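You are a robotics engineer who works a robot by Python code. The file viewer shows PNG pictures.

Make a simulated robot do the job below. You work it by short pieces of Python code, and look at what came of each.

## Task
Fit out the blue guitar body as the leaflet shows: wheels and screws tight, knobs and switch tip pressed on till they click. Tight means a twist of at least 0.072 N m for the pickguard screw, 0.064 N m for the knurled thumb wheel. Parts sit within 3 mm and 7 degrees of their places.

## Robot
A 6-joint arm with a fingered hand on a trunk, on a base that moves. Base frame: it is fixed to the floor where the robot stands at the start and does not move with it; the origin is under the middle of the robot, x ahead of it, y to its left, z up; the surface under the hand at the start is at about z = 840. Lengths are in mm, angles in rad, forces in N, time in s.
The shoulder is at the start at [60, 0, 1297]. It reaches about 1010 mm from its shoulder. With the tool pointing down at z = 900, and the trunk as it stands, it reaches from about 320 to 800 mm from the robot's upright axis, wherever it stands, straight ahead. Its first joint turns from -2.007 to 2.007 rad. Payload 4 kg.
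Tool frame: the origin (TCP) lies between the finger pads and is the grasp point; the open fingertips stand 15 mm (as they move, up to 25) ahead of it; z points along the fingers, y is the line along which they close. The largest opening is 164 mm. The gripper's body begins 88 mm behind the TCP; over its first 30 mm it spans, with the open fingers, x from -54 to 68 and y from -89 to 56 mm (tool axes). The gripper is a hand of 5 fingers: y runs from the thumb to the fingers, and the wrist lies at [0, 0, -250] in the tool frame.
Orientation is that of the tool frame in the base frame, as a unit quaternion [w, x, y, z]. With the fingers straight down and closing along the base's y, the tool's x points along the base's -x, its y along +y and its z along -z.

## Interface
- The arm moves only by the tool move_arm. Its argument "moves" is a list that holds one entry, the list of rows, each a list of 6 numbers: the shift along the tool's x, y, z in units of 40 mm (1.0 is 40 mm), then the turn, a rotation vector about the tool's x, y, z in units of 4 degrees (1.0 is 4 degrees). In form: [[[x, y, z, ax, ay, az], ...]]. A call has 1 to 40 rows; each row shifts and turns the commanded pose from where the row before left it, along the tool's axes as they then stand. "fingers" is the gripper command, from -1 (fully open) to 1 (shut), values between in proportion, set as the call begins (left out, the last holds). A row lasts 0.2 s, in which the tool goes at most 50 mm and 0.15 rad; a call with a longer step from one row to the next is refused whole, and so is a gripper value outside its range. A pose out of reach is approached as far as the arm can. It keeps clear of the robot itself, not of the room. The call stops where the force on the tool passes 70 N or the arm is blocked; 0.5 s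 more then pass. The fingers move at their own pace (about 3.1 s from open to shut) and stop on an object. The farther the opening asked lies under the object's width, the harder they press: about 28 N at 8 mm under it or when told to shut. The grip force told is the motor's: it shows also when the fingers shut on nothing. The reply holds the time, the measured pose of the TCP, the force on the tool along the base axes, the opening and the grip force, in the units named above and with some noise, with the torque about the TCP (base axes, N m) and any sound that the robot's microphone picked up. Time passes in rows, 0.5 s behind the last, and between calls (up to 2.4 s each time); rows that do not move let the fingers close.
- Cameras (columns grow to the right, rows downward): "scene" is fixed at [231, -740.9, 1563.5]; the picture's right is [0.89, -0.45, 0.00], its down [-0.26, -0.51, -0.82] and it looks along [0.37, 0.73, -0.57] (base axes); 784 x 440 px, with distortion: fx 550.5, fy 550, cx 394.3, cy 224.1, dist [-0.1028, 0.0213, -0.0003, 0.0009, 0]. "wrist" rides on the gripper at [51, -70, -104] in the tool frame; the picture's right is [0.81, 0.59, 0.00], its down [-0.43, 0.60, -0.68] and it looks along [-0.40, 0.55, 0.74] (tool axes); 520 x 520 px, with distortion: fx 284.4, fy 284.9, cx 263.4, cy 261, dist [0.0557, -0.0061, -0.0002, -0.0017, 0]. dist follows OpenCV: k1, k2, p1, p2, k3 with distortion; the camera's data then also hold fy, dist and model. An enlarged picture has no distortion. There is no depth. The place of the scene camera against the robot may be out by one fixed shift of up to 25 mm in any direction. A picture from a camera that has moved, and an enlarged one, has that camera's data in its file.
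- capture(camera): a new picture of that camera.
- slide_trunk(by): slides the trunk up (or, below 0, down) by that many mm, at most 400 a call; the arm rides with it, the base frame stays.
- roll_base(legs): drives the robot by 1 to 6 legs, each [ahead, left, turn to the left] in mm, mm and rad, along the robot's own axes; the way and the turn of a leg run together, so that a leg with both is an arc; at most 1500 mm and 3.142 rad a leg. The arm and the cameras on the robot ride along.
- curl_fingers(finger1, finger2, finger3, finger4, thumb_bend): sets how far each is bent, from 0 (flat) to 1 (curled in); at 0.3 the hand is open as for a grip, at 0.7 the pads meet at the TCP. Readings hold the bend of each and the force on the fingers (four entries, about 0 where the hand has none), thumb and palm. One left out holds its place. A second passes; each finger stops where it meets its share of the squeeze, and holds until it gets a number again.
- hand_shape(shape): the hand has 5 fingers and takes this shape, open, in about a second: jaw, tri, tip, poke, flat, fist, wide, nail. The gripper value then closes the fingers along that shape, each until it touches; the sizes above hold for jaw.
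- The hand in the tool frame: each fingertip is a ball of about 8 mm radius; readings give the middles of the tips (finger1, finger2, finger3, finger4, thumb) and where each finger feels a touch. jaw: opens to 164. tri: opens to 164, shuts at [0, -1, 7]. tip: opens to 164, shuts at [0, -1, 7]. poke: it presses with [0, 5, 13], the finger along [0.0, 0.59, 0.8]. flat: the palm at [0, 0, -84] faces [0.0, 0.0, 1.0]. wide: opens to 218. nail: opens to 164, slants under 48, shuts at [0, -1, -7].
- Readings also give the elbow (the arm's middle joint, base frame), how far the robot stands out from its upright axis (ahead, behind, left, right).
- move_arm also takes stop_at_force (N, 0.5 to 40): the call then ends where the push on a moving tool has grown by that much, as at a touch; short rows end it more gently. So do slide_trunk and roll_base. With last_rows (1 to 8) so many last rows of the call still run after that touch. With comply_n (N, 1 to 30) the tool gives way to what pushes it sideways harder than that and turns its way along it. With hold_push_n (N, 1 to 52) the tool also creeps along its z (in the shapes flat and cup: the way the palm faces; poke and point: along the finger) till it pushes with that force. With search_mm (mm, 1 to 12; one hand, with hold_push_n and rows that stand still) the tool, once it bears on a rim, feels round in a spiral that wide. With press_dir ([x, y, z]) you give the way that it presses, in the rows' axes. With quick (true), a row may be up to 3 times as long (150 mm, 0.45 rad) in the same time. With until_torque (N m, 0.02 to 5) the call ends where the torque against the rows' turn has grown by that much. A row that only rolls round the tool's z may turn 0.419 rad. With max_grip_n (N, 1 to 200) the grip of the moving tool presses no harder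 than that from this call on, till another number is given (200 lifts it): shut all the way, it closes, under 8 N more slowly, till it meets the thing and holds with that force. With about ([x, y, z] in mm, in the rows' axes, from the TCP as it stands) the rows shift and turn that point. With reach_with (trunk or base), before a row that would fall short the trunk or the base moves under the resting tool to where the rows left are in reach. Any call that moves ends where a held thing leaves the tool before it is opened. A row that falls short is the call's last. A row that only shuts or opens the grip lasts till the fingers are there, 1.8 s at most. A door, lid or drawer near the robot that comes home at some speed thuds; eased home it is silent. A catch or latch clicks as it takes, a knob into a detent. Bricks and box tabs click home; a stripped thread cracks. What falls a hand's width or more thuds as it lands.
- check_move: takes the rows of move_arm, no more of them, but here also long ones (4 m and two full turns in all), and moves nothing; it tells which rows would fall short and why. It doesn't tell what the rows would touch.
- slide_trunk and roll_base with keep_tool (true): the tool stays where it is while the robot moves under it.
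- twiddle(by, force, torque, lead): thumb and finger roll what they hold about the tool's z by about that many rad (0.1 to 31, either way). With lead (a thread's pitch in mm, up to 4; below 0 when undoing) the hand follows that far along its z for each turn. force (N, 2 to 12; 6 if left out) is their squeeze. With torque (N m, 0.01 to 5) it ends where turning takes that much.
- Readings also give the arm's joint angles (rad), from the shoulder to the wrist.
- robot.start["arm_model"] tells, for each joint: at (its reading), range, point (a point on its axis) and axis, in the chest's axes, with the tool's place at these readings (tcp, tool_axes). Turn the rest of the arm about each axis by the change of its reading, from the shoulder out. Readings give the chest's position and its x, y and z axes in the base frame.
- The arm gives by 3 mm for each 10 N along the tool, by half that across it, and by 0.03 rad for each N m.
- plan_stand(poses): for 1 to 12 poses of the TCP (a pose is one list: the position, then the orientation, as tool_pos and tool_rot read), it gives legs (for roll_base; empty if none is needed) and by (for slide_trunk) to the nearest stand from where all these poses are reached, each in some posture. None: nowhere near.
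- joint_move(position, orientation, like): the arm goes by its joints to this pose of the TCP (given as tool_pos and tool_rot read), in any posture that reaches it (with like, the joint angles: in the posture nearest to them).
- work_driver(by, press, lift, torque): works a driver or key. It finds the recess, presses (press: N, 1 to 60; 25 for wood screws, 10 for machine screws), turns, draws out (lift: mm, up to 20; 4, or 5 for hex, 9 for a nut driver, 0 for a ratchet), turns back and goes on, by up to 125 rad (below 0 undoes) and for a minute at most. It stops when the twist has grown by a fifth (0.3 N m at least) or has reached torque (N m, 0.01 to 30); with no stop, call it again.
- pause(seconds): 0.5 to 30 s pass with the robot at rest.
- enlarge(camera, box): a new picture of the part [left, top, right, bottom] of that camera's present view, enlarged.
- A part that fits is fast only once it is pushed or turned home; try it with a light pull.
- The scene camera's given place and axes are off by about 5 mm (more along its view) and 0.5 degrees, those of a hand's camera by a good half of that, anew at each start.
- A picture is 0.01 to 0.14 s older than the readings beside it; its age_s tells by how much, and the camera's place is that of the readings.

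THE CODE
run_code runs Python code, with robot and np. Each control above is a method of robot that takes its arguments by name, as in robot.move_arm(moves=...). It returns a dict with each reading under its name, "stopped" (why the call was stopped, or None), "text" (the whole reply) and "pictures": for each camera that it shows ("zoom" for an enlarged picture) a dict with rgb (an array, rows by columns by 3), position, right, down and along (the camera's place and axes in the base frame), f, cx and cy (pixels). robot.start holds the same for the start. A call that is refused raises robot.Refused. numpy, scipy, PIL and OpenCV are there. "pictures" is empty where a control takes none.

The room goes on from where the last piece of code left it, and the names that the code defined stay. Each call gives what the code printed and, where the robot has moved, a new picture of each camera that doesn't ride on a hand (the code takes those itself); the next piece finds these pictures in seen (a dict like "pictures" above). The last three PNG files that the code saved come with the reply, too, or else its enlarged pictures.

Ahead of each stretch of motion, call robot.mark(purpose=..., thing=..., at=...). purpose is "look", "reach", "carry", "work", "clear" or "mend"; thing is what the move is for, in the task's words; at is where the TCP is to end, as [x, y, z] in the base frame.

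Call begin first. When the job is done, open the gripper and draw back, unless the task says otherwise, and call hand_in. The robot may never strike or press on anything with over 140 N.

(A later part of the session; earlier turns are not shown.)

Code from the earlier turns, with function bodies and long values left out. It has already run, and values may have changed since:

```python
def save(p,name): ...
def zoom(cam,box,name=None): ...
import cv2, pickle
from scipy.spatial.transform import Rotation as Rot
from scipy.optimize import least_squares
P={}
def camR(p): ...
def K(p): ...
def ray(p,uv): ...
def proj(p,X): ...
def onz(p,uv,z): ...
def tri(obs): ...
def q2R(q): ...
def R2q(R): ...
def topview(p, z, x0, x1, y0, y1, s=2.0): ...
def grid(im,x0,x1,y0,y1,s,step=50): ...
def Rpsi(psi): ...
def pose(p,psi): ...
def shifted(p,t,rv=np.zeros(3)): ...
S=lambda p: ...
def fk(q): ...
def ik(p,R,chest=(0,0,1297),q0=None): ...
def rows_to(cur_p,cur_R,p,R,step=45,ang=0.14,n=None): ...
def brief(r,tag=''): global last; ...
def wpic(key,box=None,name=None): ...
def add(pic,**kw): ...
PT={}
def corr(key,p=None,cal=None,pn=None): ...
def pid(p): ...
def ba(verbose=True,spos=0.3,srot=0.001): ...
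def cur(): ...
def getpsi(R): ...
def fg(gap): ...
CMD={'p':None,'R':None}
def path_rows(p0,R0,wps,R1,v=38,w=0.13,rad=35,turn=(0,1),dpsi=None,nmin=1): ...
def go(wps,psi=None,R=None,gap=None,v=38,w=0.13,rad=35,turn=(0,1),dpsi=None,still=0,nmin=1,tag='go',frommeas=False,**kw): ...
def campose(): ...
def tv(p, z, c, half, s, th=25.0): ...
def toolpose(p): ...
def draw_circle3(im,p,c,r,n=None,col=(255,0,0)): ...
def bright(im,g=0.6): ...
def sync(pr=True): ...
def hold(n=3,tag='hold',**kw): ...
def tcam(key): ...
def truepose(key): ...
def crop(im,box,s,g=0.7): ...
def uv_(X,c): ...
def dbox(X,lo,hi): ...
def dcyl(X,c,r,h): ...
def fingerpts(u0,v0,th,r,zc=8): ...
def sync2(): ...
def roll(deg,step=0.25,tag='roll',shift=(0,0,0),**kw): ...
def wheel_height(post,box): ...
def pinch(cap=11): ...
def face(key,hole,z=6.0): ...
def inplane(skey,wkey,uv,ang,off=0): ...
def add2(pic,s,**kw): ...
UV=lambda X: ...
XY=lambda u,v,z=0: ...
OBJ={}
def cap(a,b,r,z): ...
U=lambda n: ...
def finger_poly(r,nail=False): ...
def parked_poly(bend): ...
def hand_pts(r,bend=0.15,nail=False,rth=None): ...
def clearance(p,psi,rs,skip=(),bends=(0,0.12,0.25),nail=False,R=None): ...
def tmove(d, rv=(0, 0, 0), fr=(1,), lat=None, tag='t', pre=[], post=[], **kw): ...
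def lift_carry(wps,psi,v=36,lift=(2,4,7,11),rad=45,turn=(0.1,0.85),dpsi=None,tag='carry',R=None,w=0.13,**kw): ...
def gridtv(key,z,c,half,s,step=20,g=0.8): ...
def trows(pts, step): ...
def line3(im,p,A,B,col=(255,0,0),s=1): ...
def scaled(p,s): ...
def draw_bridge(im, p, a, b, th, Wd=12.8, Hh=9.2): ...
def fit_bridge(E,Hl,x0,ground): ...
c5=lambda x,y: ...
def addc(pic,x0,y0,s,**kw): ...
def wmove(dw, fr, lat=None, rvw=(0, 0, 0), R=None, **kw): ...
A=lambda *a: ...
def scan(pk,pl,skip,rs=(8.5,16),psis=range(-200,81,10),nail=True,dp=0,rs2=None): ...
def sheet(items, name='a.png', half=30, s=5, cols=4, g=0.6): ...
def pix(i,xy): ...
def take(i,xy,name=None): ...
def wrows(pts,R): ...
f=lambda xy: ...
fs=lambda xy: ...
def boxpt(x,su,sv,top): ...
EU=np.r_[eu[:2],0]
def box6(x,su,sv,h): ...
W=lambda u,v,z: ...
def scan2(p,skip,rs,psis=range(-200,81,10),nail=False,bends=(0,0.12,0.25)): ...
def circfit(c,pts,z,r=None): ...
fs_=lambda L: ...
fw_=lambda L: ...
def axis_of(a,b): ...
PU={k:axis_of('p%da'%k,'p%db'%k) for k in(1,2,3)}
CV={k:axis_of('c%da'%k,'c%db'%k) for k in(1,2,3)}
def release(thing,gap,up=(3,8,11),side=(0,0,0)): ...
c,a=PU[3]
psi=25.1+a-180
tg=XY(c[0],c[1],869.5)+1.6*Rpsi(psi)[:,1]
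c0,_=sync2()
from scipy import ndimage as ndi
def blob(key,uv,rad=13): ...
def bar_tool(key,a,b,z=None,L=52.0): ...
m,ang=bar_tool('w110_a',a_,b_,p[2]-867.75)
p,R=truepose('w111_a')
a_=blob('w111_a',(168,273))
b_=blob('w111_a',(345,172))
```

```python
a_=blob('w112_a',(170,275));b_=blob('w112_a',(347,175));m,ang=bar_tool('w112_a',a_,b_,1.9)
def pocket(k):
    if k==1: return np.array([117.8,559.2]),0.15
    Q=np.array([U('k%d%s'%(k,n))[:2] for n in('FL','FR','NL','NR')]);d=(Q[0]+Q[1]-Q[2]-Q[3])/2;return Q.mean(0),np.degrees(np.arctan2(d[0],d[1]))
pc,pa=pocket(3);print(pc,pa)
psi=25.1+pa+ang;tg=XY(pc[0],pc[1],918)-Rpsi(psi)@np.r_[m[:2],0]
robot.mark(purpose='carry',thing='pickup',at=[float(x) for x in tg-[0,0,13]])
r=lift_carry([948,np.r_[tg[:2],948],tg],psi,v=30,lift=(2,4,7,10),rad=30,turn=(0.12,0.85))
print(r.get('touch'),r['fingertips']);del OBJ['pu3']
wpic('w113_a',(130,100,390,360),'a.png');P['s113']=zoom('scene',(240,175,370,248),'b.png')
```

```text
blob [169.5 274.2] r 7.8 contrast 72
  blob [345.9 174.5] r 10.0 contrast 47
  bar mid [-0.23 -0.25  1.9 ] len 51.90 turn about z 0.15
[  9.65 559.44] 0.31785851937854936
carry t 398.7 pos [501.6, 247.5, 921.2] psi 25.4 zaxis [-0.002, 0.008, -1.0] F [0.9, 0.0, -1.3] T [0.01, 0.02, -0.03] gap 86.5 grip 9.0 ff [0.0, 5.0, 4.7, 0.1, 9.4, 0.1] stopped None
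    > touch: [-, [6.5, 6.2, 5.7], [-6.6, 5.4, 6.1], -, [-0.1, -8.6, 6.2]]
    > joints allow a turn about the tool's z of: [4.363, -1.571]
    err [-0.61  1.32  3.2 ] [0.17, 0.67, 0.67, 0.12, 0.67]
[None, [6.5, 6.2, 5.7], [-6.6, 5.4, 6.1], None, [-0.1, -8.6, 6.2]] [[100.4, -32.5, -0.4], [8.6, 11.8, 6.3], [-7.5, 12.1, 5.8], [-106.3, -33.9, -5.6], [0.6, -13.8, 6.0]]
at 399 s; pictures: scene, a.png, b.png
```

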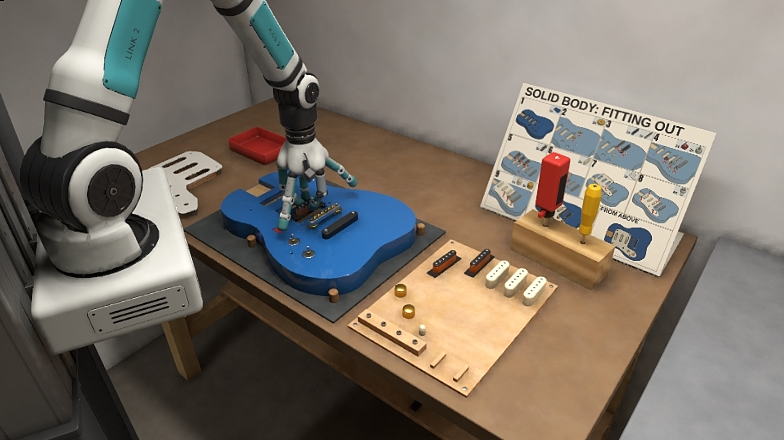

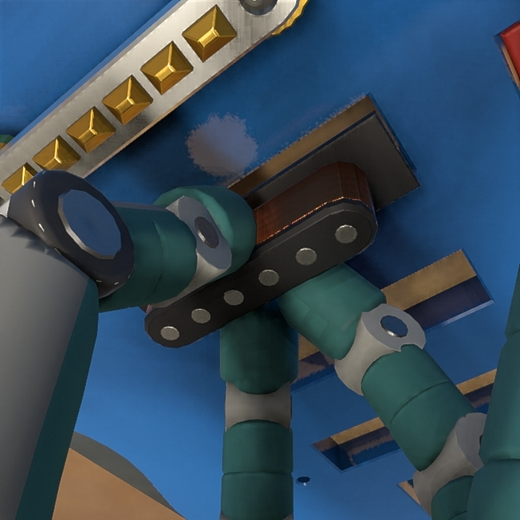

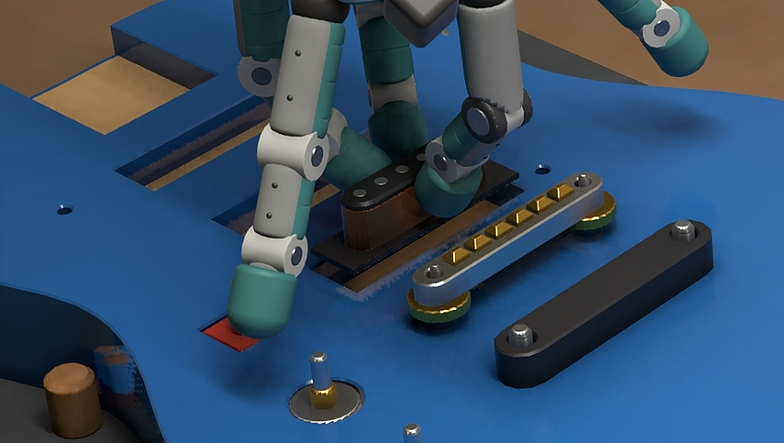

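```python
sheet([('w113_a','k3NR'),('w113_a','k3NL'),('w113_a','k2NR'),('w113_a','k2NL'),('w113_a','k1FR'),('w113_a','h_FL'),('w113_a','k1FL'),('w113_a','k2FL'),('s113','k3NR'),('s113','k3NL'),('s113','k3FR'),('s113','k2NL')],g=0.5)
a_=blob('w113_a',(170,334));b_=blob('w113_a',(347,234));m,ang=bar_tool('w113_a',a_,b_,1.9);bar_tool('w113_a',a_,b_);sa=blob('s113',(359,194),9)
```

```text
0 w113_a k3NR cross at [152, 152]
1 w113_a k3NL cross at [453, 151]
2 w113_a k2NR cross at [751, 153]
3 w113_a k2NL cross at [1071, 151]
4 w113_a k1FR cross at [153, 451]
5 w113_a h_FL cross at [454, 452]
6 w113_a k1FL cross at [751, 453]
7 w113_a k2FL cross at [1050, 452]
8 s113 k3NR cross at [152, 754]
9 s113 k3NL cross at [451, 754]
10 s113 k3FR cross at [750, 751]
11 s113 k2NL cross at [1051, 751]
  blob [169.4 332.5] r 8.1 contrast 52
  blob [345.4 233.3] r 10.2 contrast 26
  bar mid [-0.24 -0.28  1.9 ] len 51.69 turn about z 0.22
  bar mid [-0.57  0.13  2.54] len 52.00 turn about z 0.22
  blob [359.4 192.7] r 5.2 contrast 28
at 399 s; pictures: a.png
```

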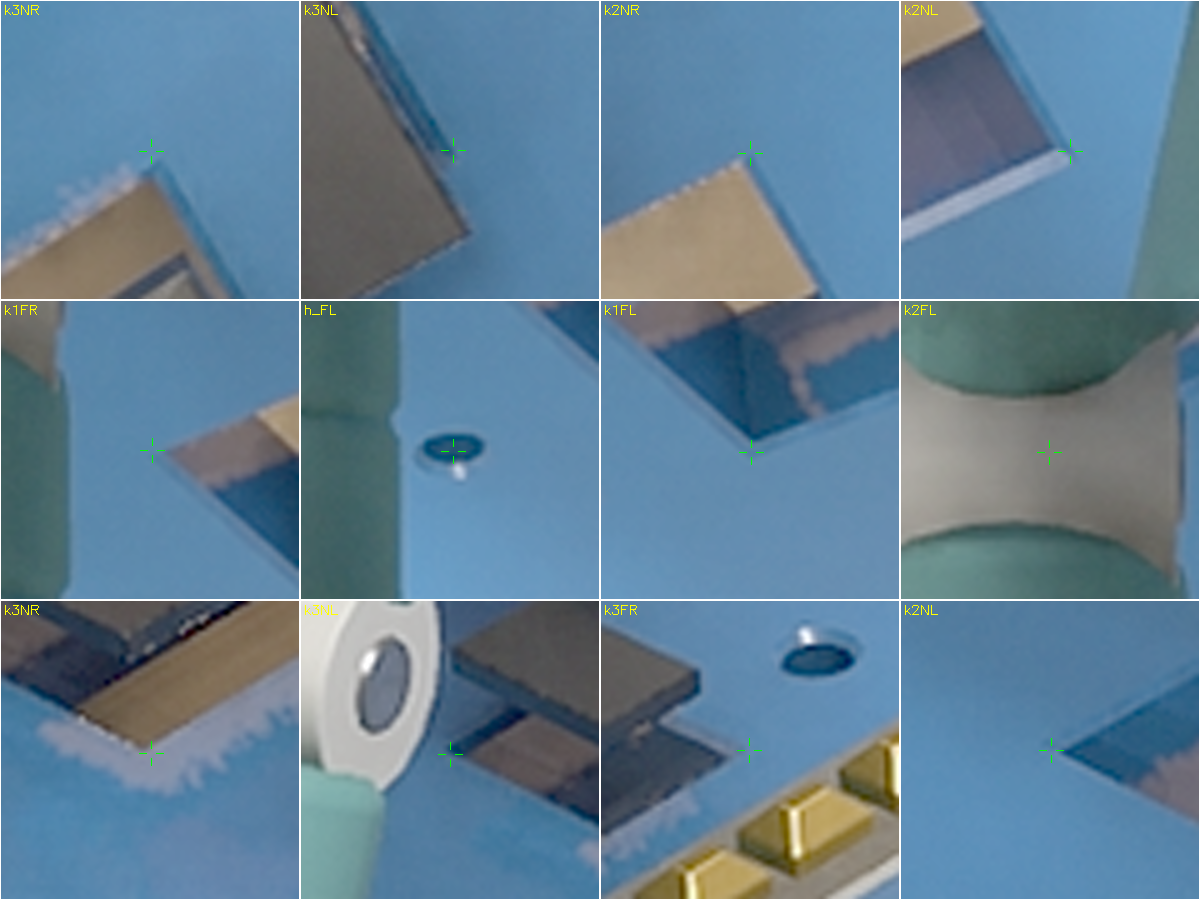

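```python
for i,xy in[(0,(158,159)),(2,(748,151)),(3,(1074,156)),(4,(153,452)),(5,(452,454)),(6,(749,452)),(8,(146,752)),(10,(744,757))]: take(i,xy)
take(1,(470,233),'bpNL');take(9,(453,650),'bpNL');take(0,(191,268),'bpNR');take(8,(128,640),'bpNR');add('w113_a',poN=b_);add('s113',poN=sa)
ba(verbose=False,spos=0.8,srot=0.003)
p,R=truepose('w113_a');print(UV(p),getpsi(R),R[:,2])
for n in('bpNL','bpNR','poN'): print(n,U(n),R.T@(PT[n]-p))
zf=(U('bpNL')[2]+U('bpNR')[2])/2;print('FR',UV(onz(corr('s113'),pix(10,(699,671)),zf)))
print([U('k3'+n) for n in('NL','NR','FL','FR')],pocket(3))
print('by wrist',UV(p+R@m),getpsi(R)-25.1-ang)
```

```text
wrist [ 3.29 -0.45  1.23] [ 0.16 -0.28 -0.19] sd [0.24 0.56 0.68] [0.07 0.08 0.07]
scene [ -0.93   9.95 -20.83] [0.32 0.23 0.5 ] cost 100.52291539678345 1170
  off s_posts k3NL [-3.51  0.15]
  off w3_b p1b [-3.62  1.25]
[ 10.55 558.88 918.22] 25.468981531183097 [-0.    0.01 -1.  ]
bpNL [ 20.41 516.58 898.12] [42.24  9.96 20.2 ]
bpNR [ -1.25 516.77 897.66] [ 42.19 -11.7   20.47]
poN [  9.35 532.88 917.77] [26.01 -1.03  0.45]
FR [ -2.11 598.52 897.89]
[array([ 21.72, 516.07, 888.95]), array([ -2.72, 516.37, 888.8 ]), array([ 22.08, 602.6 , 888.83]), array([ -2.25, 602.6 , 888.86])] (array([  9.71, 559.41]), np.float64(0.2749252837574327))
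by wrist [ 10.29 559.13 916.32] 0.15381690132815906
at 399 s; pictures: none, as the robot has not moved
```

```python
r=wmove(W(-0.2,0.5,-13.3),fr=(0.15,0.15,0.15,0.2,0.2,0.15),lat=(1,),R=R,stop_at_force=3,tag='seat')
print(r.get('touch'),r['fingertips'])
wpic('w114_a',(130,100,390,360),'a.png');P['s114']=zoom('scene',(240,175,370,248),'b.png');print(UV(truepose('w114_a')[0]))
```

```text
seat t 400.2 pos [503.4, 246.8, 906.8] psi 25.4 zaxis [-0.002, 0.008, -1.0] F [-0.7, 0.5, -0.5] T [0.03, 0.03, 0.0] gap 86.6 grip 9.4 ff [0.1, 5.1, 4.7, 0.1, 9.4, 0.1] stopped None
    > touch: [-, [7.0, 6.3, 5.9], [-6.8, 5.9, 5.4], -, [0.4, -8.8, 6.0]]
    > joints allow a turn about the tool's z of: [4.363, -1.571]
[None, [7.0, 6.3, 5.9], [-6.8, 5.9, 5.4], None, [0.4, -8.8, 6.0]] [[100.4, -32.5, -0.4], [8.6, 11.8, 6.3], [-7.5, 12.1, 5.8], [-106.3, -33.9, -5.6], [0.6, -13.8, 6.0]]
[  9.05 560.32 905.52]
at 400 s; pictures: scene, a.png, b.png
```

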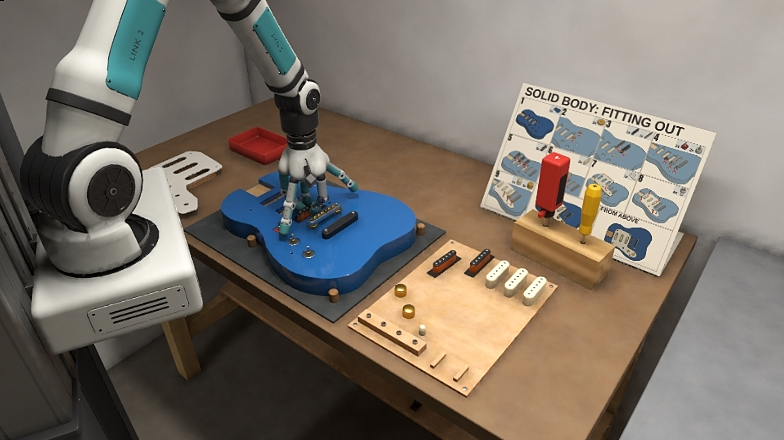

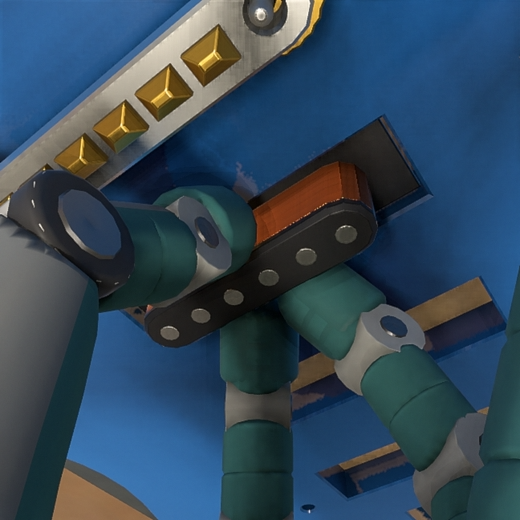

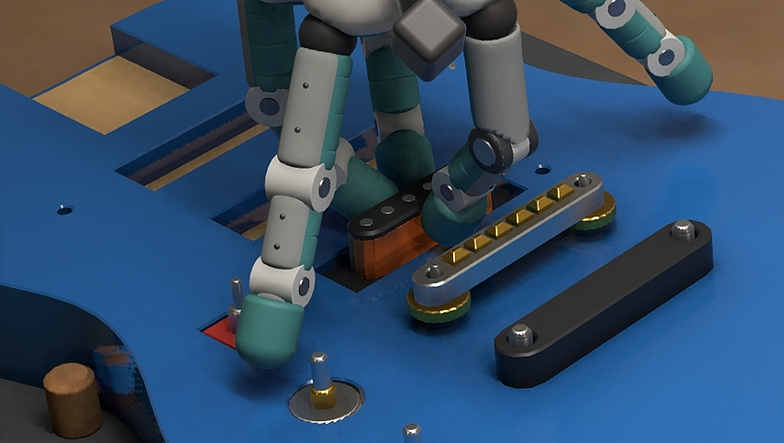

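```python
release('pickup',24,up=(3,8,12))
zoom('scene',(240,175,370,248),'c.png')
OBJ['puA']=[(A(9.7,533),A(9.7,585),7.5,898)]
c,a=PU[1];psi=25.1+a;tg=XY(c[0],c[1],869.5)+1.2*Rpsi(psi)[:,1]
robot.mark(purpose='reach',thing='pickup',at=[float(x) for x in tg])
c0,_=sync2()
r=go([c0+[0,0,12],np.r_[tg[:2],938],np.r_[tg[:2],892]],psi=psi,gap=27,v=36,rad=30,turn=(0.1,0.85))
wpic('w115_a',(130,130,390,390),'a.png');P['s115']=zoom('scene',(240,175,370,248),'b.png')
print([proj(corr('w115_a'),PT[n]) for n in('p1a','p1b')])
```

```text
open t 402.3 pos [502.4, 245.5, 931.4] psi 25.4 zaxis [-0.002, 0.008, -1.0] F [-0.9, -0.5, -0.9] T [0.02, 0.0, -0.01] gap 24.1 grip 0.0 ff [0.0, 0.0, 0.0, 0.1, 0.0, 0.1] stopped None
    > joints allow a turn about the tool's z of: [4.363, -1.571]
go t 405.1 pos [700.5, 3.8, 893.2] psi 20.9 zaxis [0.002, -0.002, -1.0] F [0.8, -0.5, -1.0] T [0.0, -0.01, -0.01] gap 27.1 grip 0.1 ff [0.1, 0.0, 0.0, 0.0, 0.1, 0.1] stopped None
    > joints allow a turn about the tool's z of: [4.887, -1.047]
    err [1.77 1.74 1.2 ]
[array([345.11, 117.55]), array([185.53, 214.95])]
at 405 s; pictures: scene, c.png, a.png, b.png
```

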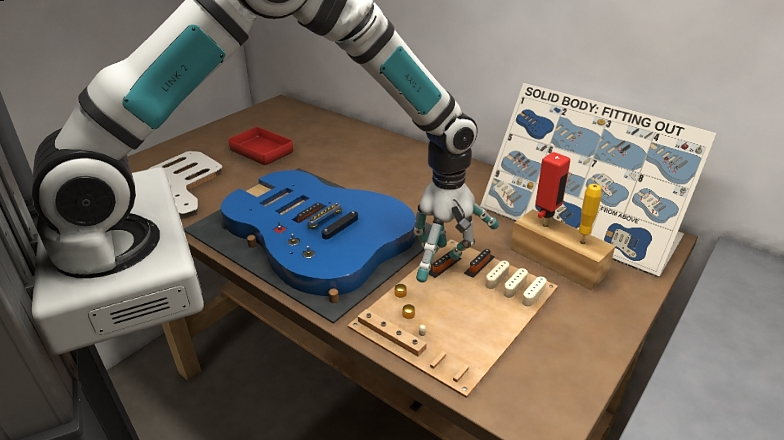

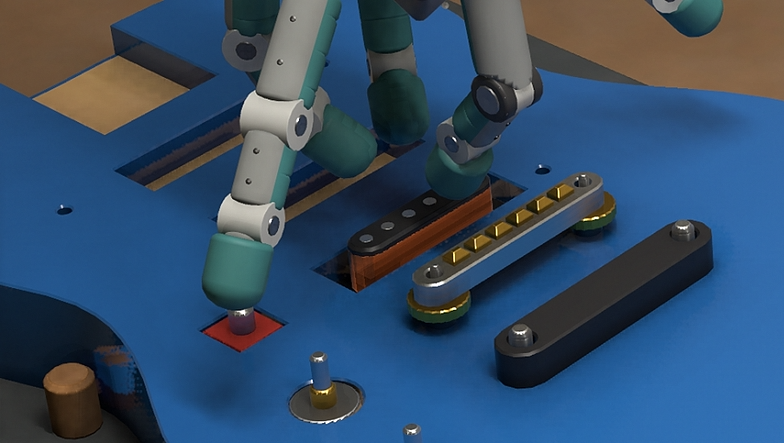

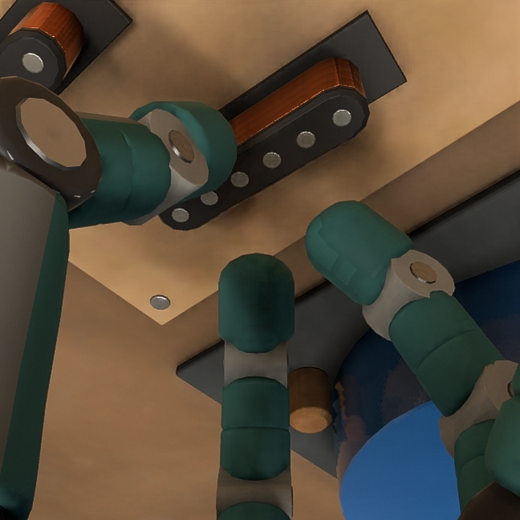

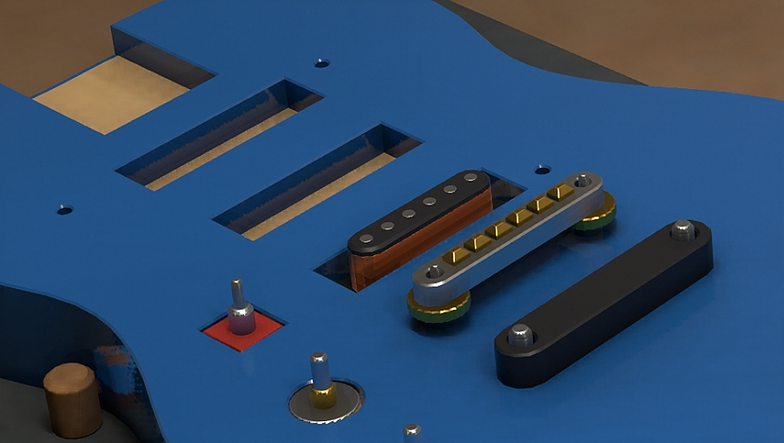

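```python
def onu(c,uv,u):
    d=ray(c,uv);o=np.array(c['position'],float);return o+d*(u-o@EU)/(d@EU)
for uv in((366,238),(470,177)): print(UV(onu(corr('s115'),blob('s115',uv,9),9.75)))
def down_on_bar(key,uvs,names,ztop,ztcp,yoff,nxt):
    a_=blob(key,uvs[0]);b_=blob(key,uvs[1])
    if names: add(key,**{names[0]:a_,names[1]:b_});ba(verbose=False,spos=0.8,srot=0.003)
    p,R=truepose(key);print(UV(p),R[:,2]);m1,_=bar_tool(key,a_,b_);m,ang=bar_tool(key,a_,b_,p[2]-ztop)
    lev=np.degrees(R.T@Rot.from_matrix(Rpsi(getpsi(R))@R.T).as_rotvec())
    r=tmove((m[0],m[1]+yoff,p[2]-ztcp),rv=(lev[0]*0.7,lev[1]*0.7,ang),fr=(0.1,0.27,0.3,0.22,0.11),lat=(0.6,0.4),stop_at_force=3,tag='down')
    wpic(nxt,(130,130,390,390),'a.png');p,R=truepose(nxt);print(UV(p))
    t=tcam(nxt);g=[proj(t,[s_*26,-yoff,p[2]-ztop]) for s_ in(1,-1)];print(g);return g
g=down_on_bar('w115_a',[(342,117),(180,215)],('p1a','p1b'),867.75,869.5,1.0,'w116_a')
a_,b_=blob('w116_a',g[0]),blob('w116_a',g[1]);bar_tool('w116_a',a_,b_);
```

```text
blob [365.9 238.1] r 5.2 contrast 33
[  9.75 533.44 898.15]
  blob [470.1 176.8] r 5.1 contrast 33
[  9.75 585.48 898.03]
  blob [341.6 117. ] r 8.9 contrast 56
  blob [179.9 214.6] r 7.8 contrast 56
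wrist [ 3.32 -0.48  1.28] [ 0.16 -0.28 -0.19] sd [0.24 0.56 0.68] [0.07 0.07 0.07]
scene [ -1.13   9.91 -20.68] [0.31 0.22 0.5 ] cost 101.59977979735372 1180
  off s_posts k3NL [-3.5   0.14]
  off w3_b p1b [-4.12  1.23]
[-293.6   635.98  889.96] [-0. -0. -1.]
  bar mid [ 1.78 -1.96 23.15] len 52.00 turn about z 0.59
  bar mid [ 2.17 -2.45 22.21] len 51.61 turn about z 0.59
down t 406.5 pos [699.2, 1.8, 872.6] psi 20.3 zaxis [0.001, -0.006, -1.0] F [-0.5, 0.0, -0.8] T [0.0, 0.0, 0.01] gap 27.1 grip 0.0 ff [0.1, 0.0, 0.0, 0.0, 0.0, 0.1] stopped None
    > joints allow a turn about the tool's z of: [4.887, -1.047]
[-294.45  633.46  871.76]
[array([344.12, 166.06]), array([169.19, 266.74])]
  blob [342.1 167.7] r 10.0 contrast 31
  blob [167.  268.3] r 8.2 contrast 72
  bar mid [-0.45 -1.23  3.49] len 52.00 turn about z 0.04
at 407 s; pictures: scene, a.png
```

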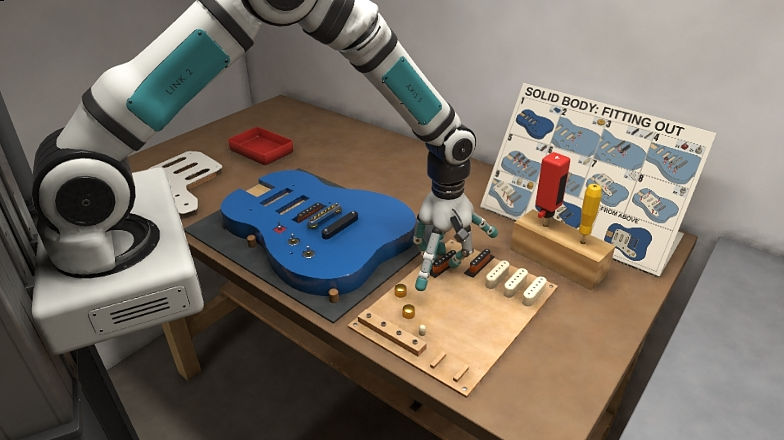

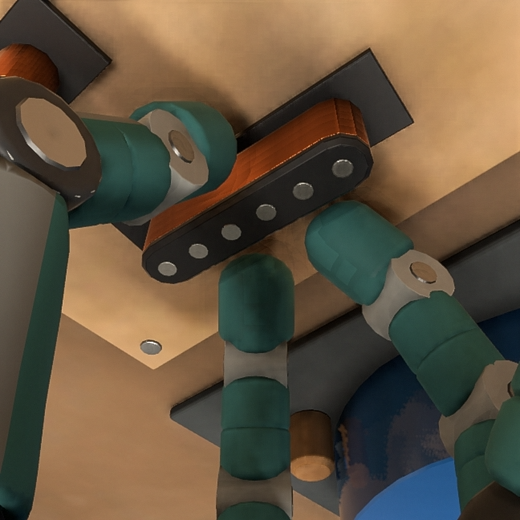

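```python
r=brief(robot.move_arm(moves=[[[0,0,1.6/40,0,0,0]]+[[0.]*6]*3],fingers=1.0,max_grip_n=10),'pinch');print(r['fingertips'],r['bend'])
wpic('w117_a',(130,130,390,390),'a.png')
a_=blob('w117_a',(345,174));b_=blob('w117_a',(169,274));m,ang=bar_tool('w117_a',a_,b_)
```

```text
pinch t 407.8 pos [698.7, 0.1, 870.7] psi 20.3 zaxis [0.003, -0.006, -1.0] F [-0.1, -0.5, 0.6] T [0.0, 0.0, 0.01] gap 15.0 grip 9.9 ff [0.0, 5.0, 4.3, 0.0, 9.2, 0.0] stopped None
    > mean force: [0.02, 0.14, 0.45]
    > touch: [-, [8.1, 6.0, 5.6], [-7.9, 5.5, 6.2], -, [-0.2, -8.1, 5.7]]
    > joints allow a turn about the tool's z of: [4.887, -1.047]
[[107.3, -34.1, -5.8], [7.7, 12.2, 5.4], [-8.1, 11.9, 6.5], [-107.0, -34.7, -6.0], [-0.2, -13.6, 5.8]] [0.11, 0.67, 0.67, 0.12, 0.67]
  blob [344.1 175. ] r 10.0 contrast 29
  blob [167.4 277.2] r 8.2 contrast 64
  bar mid [-0.31 -0.89  0.61] len 52.00 turn about z -0.51
at 408 s; pictures: scene, a.png
```

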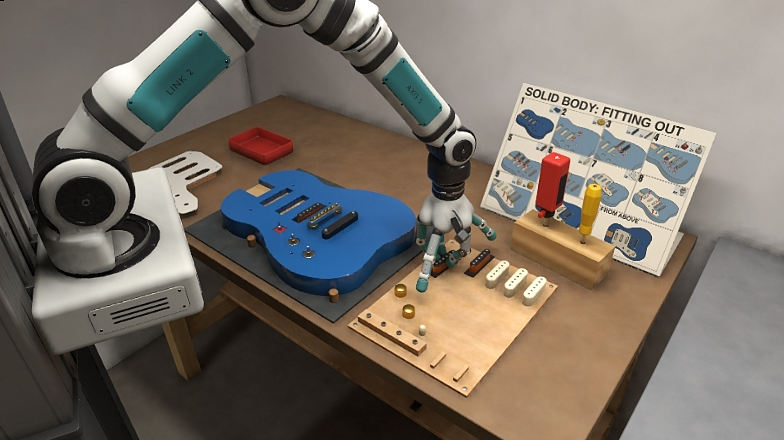

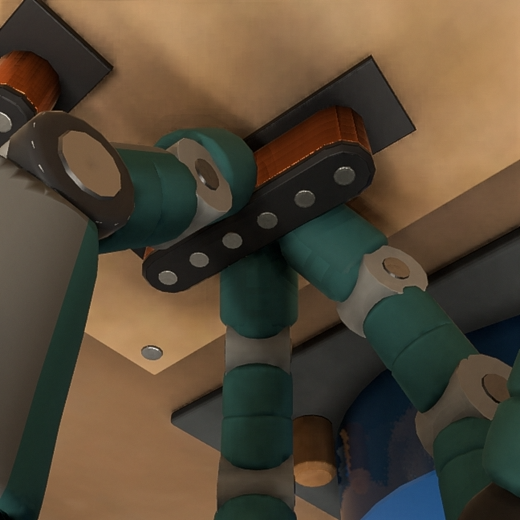

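```python
pc,pa=pocket(2);print(pc,pa)
psi=25.1+pa+ang;tg=XY(pc[0],pc[1],916)-Rpsi(psi)@np.r_[m[:2],0]
robot.mark(purpose='carry',thing='pickup',at=[float(x) for x in tg-[0,0,11]])
r=lift_carry([946,np.r_[tg[:2],946],tg],psi,v=32,lift=(2,4,7,10),rad=30,turn=(0.12,0.85))
print(r.get('touch'),r['fingertips']);del OBJ['pu1']
wpic('w118_a',(130,100,390,360),'b.png');P['s118']=zoom('scene',(220,165,350,238),'c.png')
a_=blob('w118_a',(167.4,336));b_=blob('w118_a',(344,234));m,ang=bar_tool('w118_a',a_,b_)
sheet([('w118_a','k2NR'),('w118_a','k2NL'),('w118_a','k1FR'),('w118_a','h_FL'),('w118_a','nkNI'),('s118','k2NR'),('s118','k2NL'),('s118','k2FR')],g=0.5)
```

```text
[ 63.67 559.22] 0.22440471983353857
carry t 412.1 pos [476.7, 298.5, 918.2] psi 24.4 zaxis [-0.001, 0.006, -1.0] F [-0.5, 0.0, 0.0] T [0.0, -0.01, 0.0] gap 14.1 grip 9.9 ff [0.0, 5.5, 4.6, 0.0, 10.2, 0.0] stopped None
    > touch: [-, [7.9, 6.5, 5.7], [-7.6, 6.4, 5.8], -, [0.5, -9.2, 6.6]]
    > joints allow a turn about the tool's z of: [4.189, -1.745]
    err [-2.05  2.94  2.2 ] [0.27, 0.68, 0.67, 0.27, 0.67]
[None, [7.9, 6.5, 5.7], [-7.6, 6.4, 5.8], None, [0.5, -9.2, 6.6]] [[88.6, -29.0, 5.1], [7.3, 10.8, 5.8], [-8.1, 11.9, 6.5], [-88.7, -28.7, 5.0], [0.1, -14.0, 7.6]]
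  blob [165.9 332.6] r 8.2 contrast 49
  blob [341.2 232.5] r 10.2 contrast 23
  bar mid [-1.14 -0.62  2.34] len 52.00 turn about z -0.03
0 w118_a k2NR cross at [151, 151]
1 w118_a k2NL cross at [453, 150]
2 w118_a k1FR cross at [754, 150]
3 w118_a h_FL cross at [1052, 151]
4 w118_a nkNI cross at [153, 453]
5 s118 k2NR cross at [453, 450]
6 s118 k2NL cross at [750, 452]
7 s118 k2FR cross at [1052, 450]
at 412 s; pictures: scene, b.png, c.png, a.png
```

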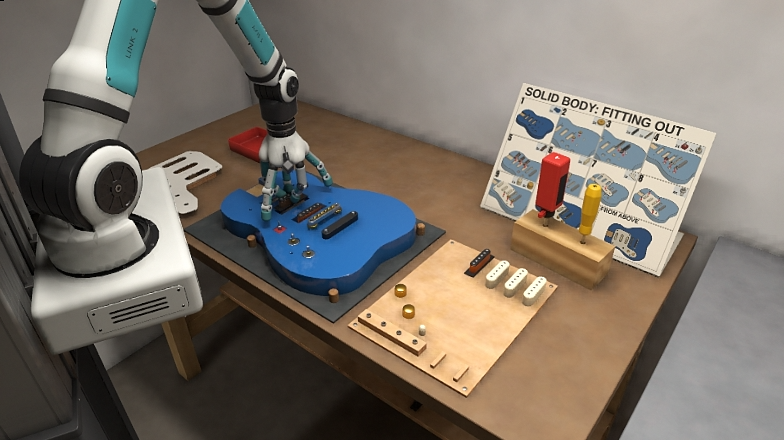

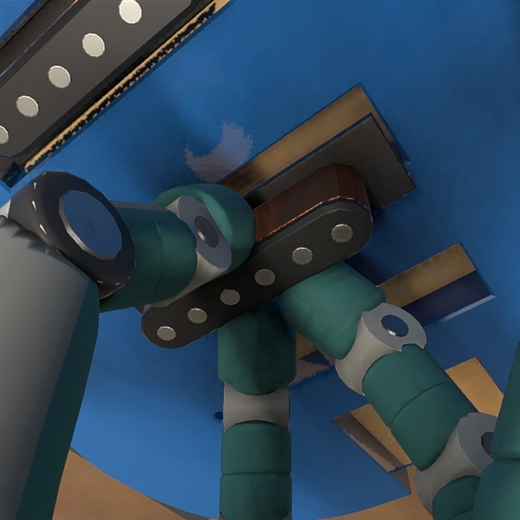

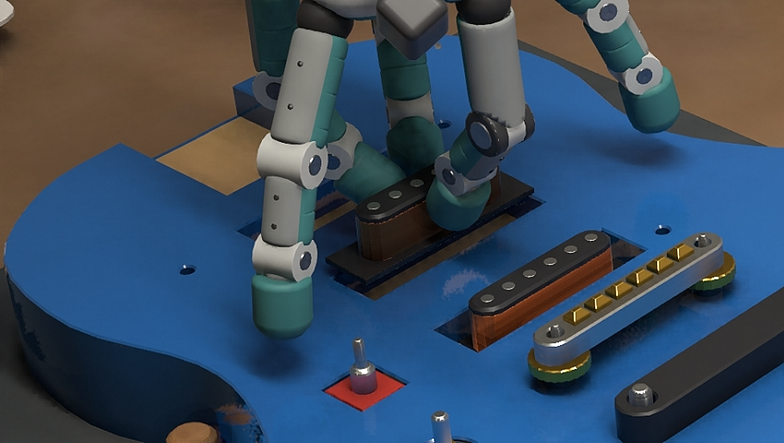

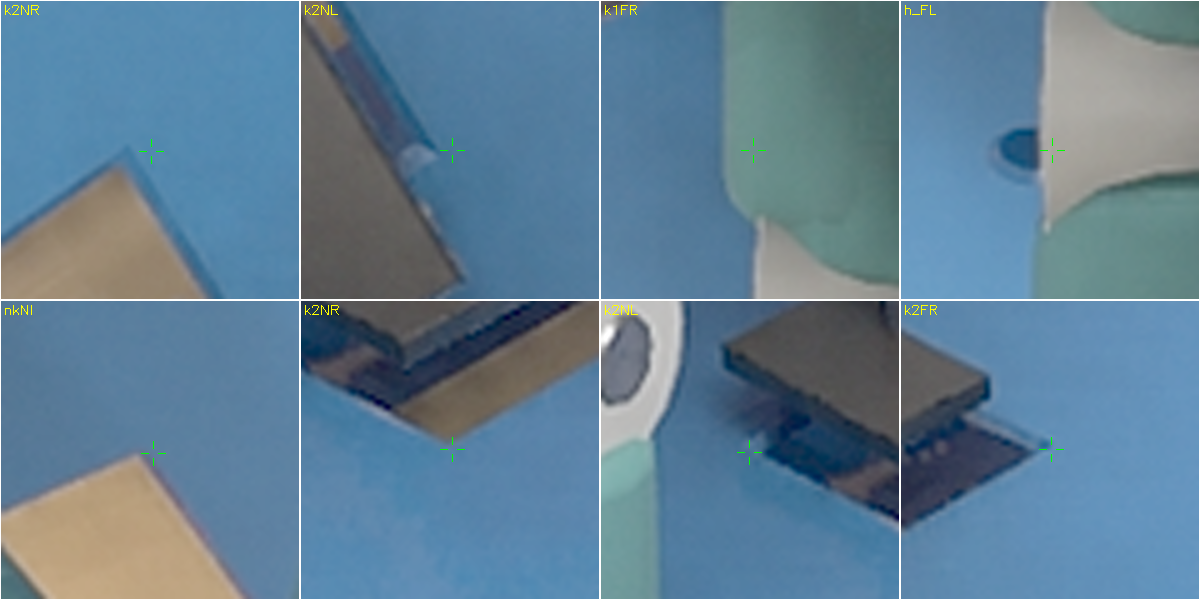

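```python
take(0,(127,145));take(1,(438,155));take(3,(1026,153));take(4,(139,451))
take(1,(467,282),'bp2NL');take(6,(723,345),'bp2NL');take(5,(400,347),'bp2NR');add('w118_a',bp2NR=(372.5,115),po2N=b_);add('s118',po2N=blob('s118',(374,207),9))
ba(verbose=False,spos=0.8,srot=0.003)
p,R=truepose('w118_a');print(UV(p),getpsi(R),R[:,2])
for n in('bp2NL','bp2NR','po2N'): print(n,U(n),R.T@(PT[n]-p))
zf=(U('bp2NL')[2]+U('bp2NR')[2])/2;print('FR',UV(onz(corr('s118'),pix(7,(990,376)),zf)))
print([U('k2'+n) for n in('NL','NR','FL','FR')],pocket(2))
print('by wrist',UV(p+R@m),getpsi(R)-25.1-ang)
```

```text
blob [373.3 205.7] r 5.1 contrast 36
wrist [ 3.36 -0.58  1.41] [ 0.16 -0.29 -0.18] sd [0.24 0.55 0.67] [0.07 0.07 0.07]
scene [ -1.27  10.06 -20.75] [0.3  0.22 0.48] cost 104.05719274309416 1206
  off s_posts k3NL [-3.51  0.13]
  off w3_b p1b [-4.12  1.22]
[ 67.57 558.58 916.61] 24.49898455098008 [-0.    0.01 -1.  ]
bp2NL [ 78.45 517.31 896.26] [41.4  10.32 20.4 ]
bp2NR [ 56.98 517.14 894.74] [ 41.34 -11.16  21.79]
po2N [ 66.55 533.34 915.3 ] [25.23 -1.3   1.29]
FR [ 54.55 599.54 895.5 ]
[array([ 75.77, 516.14, 888.62]), array([ 51.24, 516.12, 888.64]), array([ 75.9 , 602.48, 888.6 ]), array([ 51.68, 602.34, 888.66])] (array([ 63.65, 559.27]), np.float64(0.18965272325368737))
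by wrist [ 66.95 559.72 914.27] -0.570522778267959
at 412 s; pictures: none, as the robot has not moved
```

```python
rows=[[float(a) for a in np.r_[R.T@W(-2.0,0,-0.7)/40,R.T@np.array([0,0,1.0])/4]]]
r=wmove([0,0,-11],fr=(0.12,0.15,0.15,0.2,0.22,0.16),R=R,pre=rows,stop_at_force=3,tag='seat')
print(r.get('touch'),r['fingertips'])
wpic('w119_a',(130,100,390,360),'a.png');P['s119']=zoom('scene',(220,165,350,238),'b.png');print(UV(truepose('w119_a')[0]))
```

```text
seat t 413.8 pos [480.2, 295.0, 906.7] psi 25.4 zaxis [-0.005, 0.003, -1.0] F [-0.5, 0.0, -0.1] T [-0.01, -0.01, 0.03] gap 13.6 grip 10.4 ff [0.0, 5.6, 5.2, 0.0, 10.8, 0.0] stopped None
    > touch: [-, [8.1, 6.0, 5.8], [-8.2, 6.3, 6.2], -, [0.5, -9.3, 6.0]]
    > joints allow a turn about the tool's z of: [4.189, -1.571]
[None, [8.1, 6.0, 5.8], [-8.2, 6.3, 6.2], None, [0.5, -9.3, 6.0]] [[88.6, -29.0, 5.1], [7.3, 10.8, 5.8], [-8.1, 11.1, 5.9], [-88.7, -28.7, 5.0], [0.1, -14.0, 7.6]]
[ 64.99 557.79 903.85]
at 414 s; pictures: scene, a.png, b.png
```

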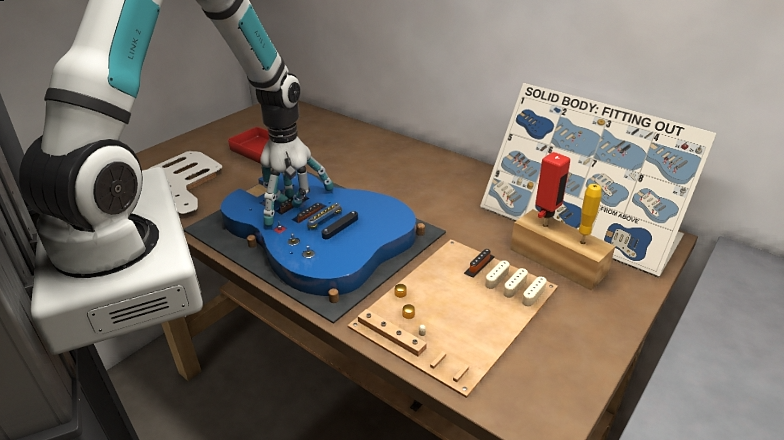

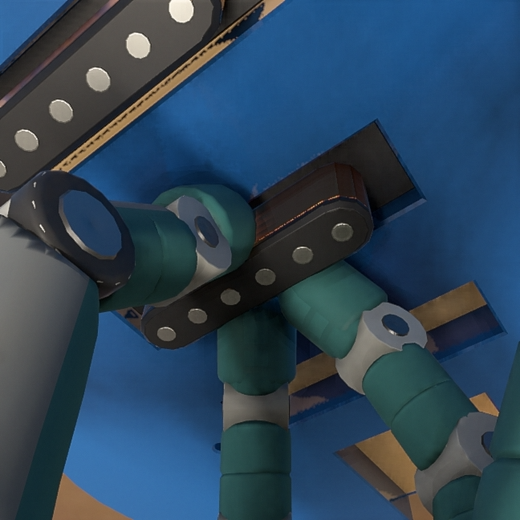

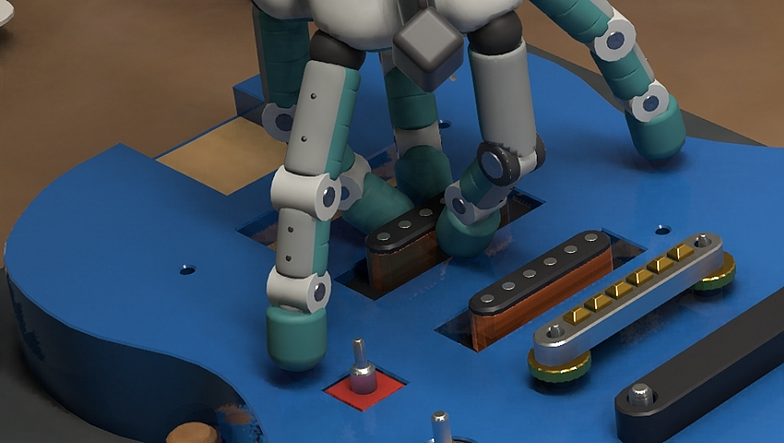

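```python
P['s120']=zoom('scene',(490,195,660,291),'a.png')
P['s121']=zoom('scene',(510,140,640,213),'b.png')
```

```text
at 414 s; pictures: a.png, b.png
```

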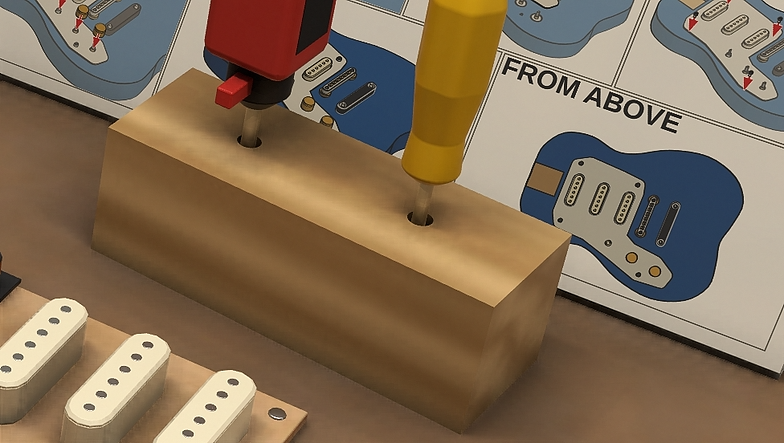

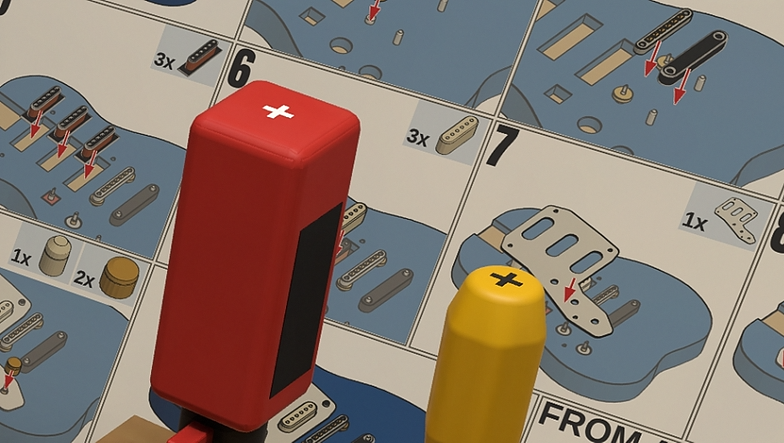

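```python
c=corr('s120')
b1,b2=onz(c,(91,246),840.2),onz(c,(461,433),840.2);print(b1,UV(b1),b2,UV(b2))
def zvert(c,uv,Xb):
    d=ray(c,uv);o=np.array(c['position']);t=((Xb[:2]-o[:2])@d[:2])/(d[:2]@d[:2]);return (o+t*d)[2]
zb=(zvert(c,(109,126),b1)+zvert(c,(494,307),b2))/2;print(zvert(c,(109,126),b1),zvert(c,(494,307),b2))
BL=np.array([onz(c,uv,zb) for uv in((109,126),(494,307),(571,235),(192,67))]);print(BL,[UV(b) for b in BL])
hr,hy=onz(c,(249,142),zb),onz(c,(420,219),zb);print(hr,UV(hr),hy,UV(hy))
Bq=np.array([UV(b)[:2] for b in BL]);nrm=(Bq[3]-Bq[0])/np.linalg.norm(Bq[3]-Bq[0]);al=(Bq[1]-Bq[0])/np.linalg.norm(Bq[1]-Bq[0])
OBJ['dblock']=[(Bq[0]+nrm*k+al*4,Bq[1]+nrm*k-al*4,5,zb) for k in(5,15,25,35,45)]
OBJ['red']=[(UV(hr)[:2],UV(hr)[:2],30,1060)];OBJ['yellow']=[(UV(hy)[:2],UV(hy)[:2],17,1030)]
c,a=PU[2]
for psi in(25.2,-154.8): print(psi,clearance(XY(c[0],c[1],869.5)+1.6*Rpsi(psi)[:,1],psi,(14,20.5),skip=('pu2',)))
sav=OBJ.pop('pu2')
for k in(1,2,3):
    c,a=CV[k];OBJ['cov%d'%k]=[(A(c[0],c[1]-26),A(c[0],c[1]+26),10.5,868)]
for k in(1,3):
    c,a=CV[k]
    for psi in(25.1,-154.9): print('cov',k,psi,clearance(XY(c[0],c[1],870)+1.6*Rpsi(psi)[:,1],psi,(17.5,21),skip=('cov%d'%k,)))
OBJ['pu2']=sav
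```

```text
[856.8   -7.11 840.2 ] [-369.89  772.88  840.2 ] [ 918.76 -186.98  840.2 ] [-559.06  752.69  840.2 ]
909.1219193206337 909.0602815708506
[[ 857.12   -7.32  909.09]
 [ 918.65 -186.91  909.09]
 [ 983.66 -164.22  909.09]
 [ 922.19   15.47  909.09]] [array([-370.22,  773.07,  909.09]), array([-558.95,  752.62,  909.09]), array([-565.98,  821.11,  909.09]), array([-377.18,  841.67,  909.09])]
[905.89 -46.37 909.09] [-426.27  800.68  909.09] [ 934.01 -126.26  909.09] [-510.55  792.25  909.09]
25.2 [('f4@0.00', 'dblock', -10.5), ('f4@0.12', 'dblock', -10.3), ('f4@0.25', 'dblock', -7.6), ('th', 'cov1', 3.0)]
-154.8 [('f3', 'cov1', 5.1), ('f2', 'cov1', 5.9), ('f1@0.25', 'dblock', 36.8), ('f1@0.12', 'dblock', 36.9)]
cov 1 25.1 [('f4@0.00', 'dblock', -9.4), ('f4@0.00', 'red', -8.8), ('f4@0.12', 'dblock', -8.0), ('f4@0.12', 'red', -4.7)]
cov 1 -154.9 [('f1@0.00', 'dblock', -3.0), ('f2', 'cov2', -1.5), ('f3', 'cov2', -1.5), ('f1@0.12', 'dblock', -0.3)]
cov 3 25.1 [('f4@0.00', 'dblock', -10.5), ('f4@0.12', 'dblock', -9.8), ('f4@0.00', 'yellow', -8.2), ('f4@0.25', 'dblock', -7.1)]
cov 3 -154.9 [('f1@0.00', 'dblock', -9.8), ('f1@0.12', 'dblock', -8.5), ('f1@0.00', 'red', -8.0), ('th', 'cov2', -3.1)]
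at 414 s; pictures: none, as the robot has not moved
```

```python
def pathcheck(c0,R0,rows,rs=(20,),bends=(0,),skip=(),nail=False):
    pp,RR=np.array(c0,float),R0.copy();out=[]
    for i,rw in enumerate(rows):
        pp=pp+RR@np.array(rw[:3])*40;RR=RR@Rot.from_rotvec(np.radians(np.array(rw[3:])*4)).as_matrix()
        out.append((clearance(pp,0,rs,bends=bends,nail=nail,R=RR,skip=skip)[0],i))
    return sorted(out,key=lambda x:x[0][2])[:3]
release('pickup',25,up=(3,8,12))
OBJ['puB']=[(A(63.7,533),A(63.7,585),7.5,898)]
c,a=PU[2];psi=25.1+a-180;tg=XY(c[0],c[1],869.5)+0.6*Rpsi(psi)[:,1]
c0,R0=sync2();wps=[c0+[0,0,12],np.r_[tg[:2],938],np.r_[tg[:2],892]]
kw=dict(v=30,w=0.145,rad=30,turn=(0.03,0.86),dpsi=psi-getpsi(R0))
rows=path_rows(c0,R0,wps,Rpsi(psi),**kw);print(len(rows),pathcheck(c0,R0,rows))
robot.mark(purpose='reach',thing='pickup',at=[float(x) for x in tg])
if pathcheck(c0,R0,rows)[0][0][2]>5:
    r=go(wps,psi=psi,gap=26,**kw)
    wpic('w122_a',(130,130,390,390),'a.png');P['s122']=zoom('scene',(220,165,350,238),'b.png')
    print([proj(corr('w122_a'),PT[n]) for n in('p2a','p2b')])
```

```text
open t 415.9 pos [480.2, 295.3, 928.8] psi 25.4 zaxis [-0.003, 0.003, -1.0] F [-1.0, 0.0, 0.3] T [0.03, 0.03, 0.01] gap 24.4 grip 0.1 ff [0.1, 0.0, 0.1, 0.0, 0.0, 0.1] stopped None
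    > joints allow a turn about the tool's z of: [4.189, -1.571]
27 [(('f3', 'pu2', 12.3), 26), (('f2', 'posts', 13.8), 7), (('th', 'bridge', 14.8), 5)]
go t 422.0 pos [765.3, -28.9, 895.1] psi -154.7 zaxis [0.0, -0.002, -1.0] F [1.5, 1.4, 0.4] T [0.02, -0.02, 0.0] gap 26.1 grip 0.0 ff [0.1, 0.0, 0.0, 0.0, 0.0, 0.0] stopped None
    > joints allow a turn about the tool's z of: [1.92, -4.014]
    err [1.21 0.46 3.1 ]
[array([181.02, 222.65]), array([336.1 , 128.59])]
at 422 s; pictures: scene, a.png, b.png
```

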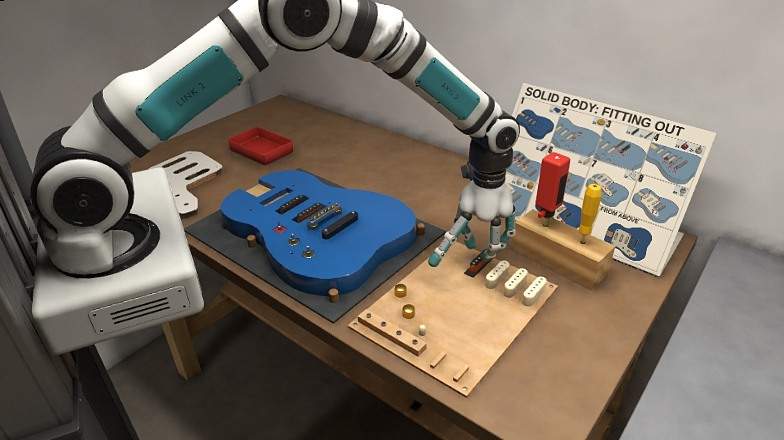

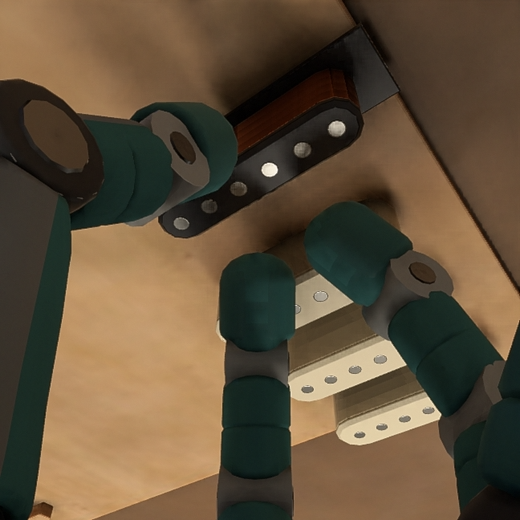

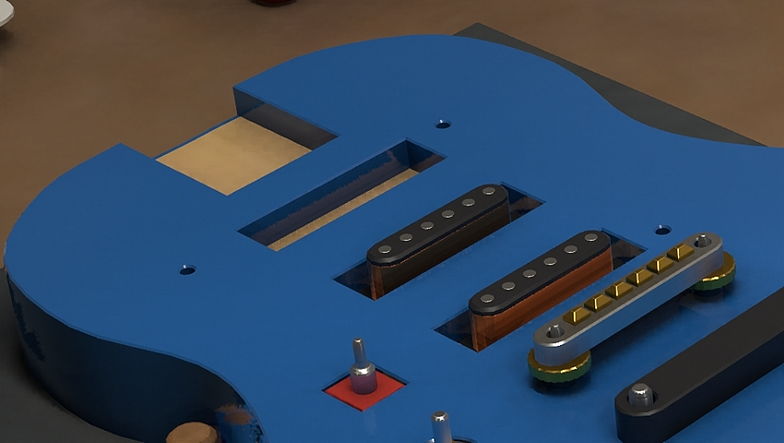

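```python
for uv in((385,249),(488,190)): print(UV(onu(corr('s122'),blob('s122',uv,9),63.7)))
add('s122',k1NL=(236,231),k1NR=(275,252),k1FR=(446,158),k1FL=(407,137));add('w118_a',k1NR=(461,241),k1NL=(496,296))
g=down_on_bar('w122_a',[(181,224),(337,128)],('p2a','p2b'),867.75,869.0,0.6,'w123_a')
a_,b_=blob('w123_a',g[0]),blob('w123_a',g[1]);bar_tool('w123_a',a_,b_);print([U('k1'+n) for n in('NL','NR','FL','FR')])
```

```text
blob [384.4 249. ] r 5.1 contrast 30
[ 63.7  533.15 897.83]
  blob [488.4 190.6] r 4.8 contrast 29
[ 63.7  585.15 897.75]
  blob [180.8 223.1] r 6.9 contrast 55
  blob [336.6 127.7] r 7.8 contrast 133
wrist [ 3.37 -0.61  1.46] [ 0.15 -0.29 -0.19] sd [0.23 0.55 0.66] [0.07 0.07 0.07]
scene [ -1.29  10.07 -20.78] [0.3  0.22 0.48] cost 108.63002256954883 1230
  off s_posts k3NL [-3.53  0.13]
  off w3_b p1b [-4.12  1.21]
[-348.6   680.87  893.4 ] [ 0. -0. -1.]
  bar mid [-1.09  1.07 25.03] len 52.00 turn about z -0.09
  bar mid [-1.35  1.4  25.65] len 52.25 turn about z -0.09
down t 423.5 pos [765.6, -30.9, 870.6] psi -154.7 zaxis [0.0, -0.002, -1.0] F [0.0, -0.4, -0.2] T [-0.03, -0.01, 0.0] gap 26.1 grip 0.1 ff [0.0, 0.1, 0.0, 0.2, 0.1, 0.1] stopped None
    > joints allow a turn about the tool's z of: [1.92, -4.014]
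[-350.89  679.1   868.58]
[array([346.41, 175.81]), array([168.38, 276.69])]
  blob [347.2 176.1] r 9.0 contrast 190
  blob [169.  276.7] r 7.7 contrast 29
  bar mid [ 0.09 -0.45  0.88] len 52.00 turn about z 0.08
[array([128.55, 515.55, 889.57]), array([105.42, 515.78, 888.51]), array([130.01, 602.44, 888.66]), array([105.59, 602.12, 888.59])]
at 424 s; pictures: scene, a.png
```

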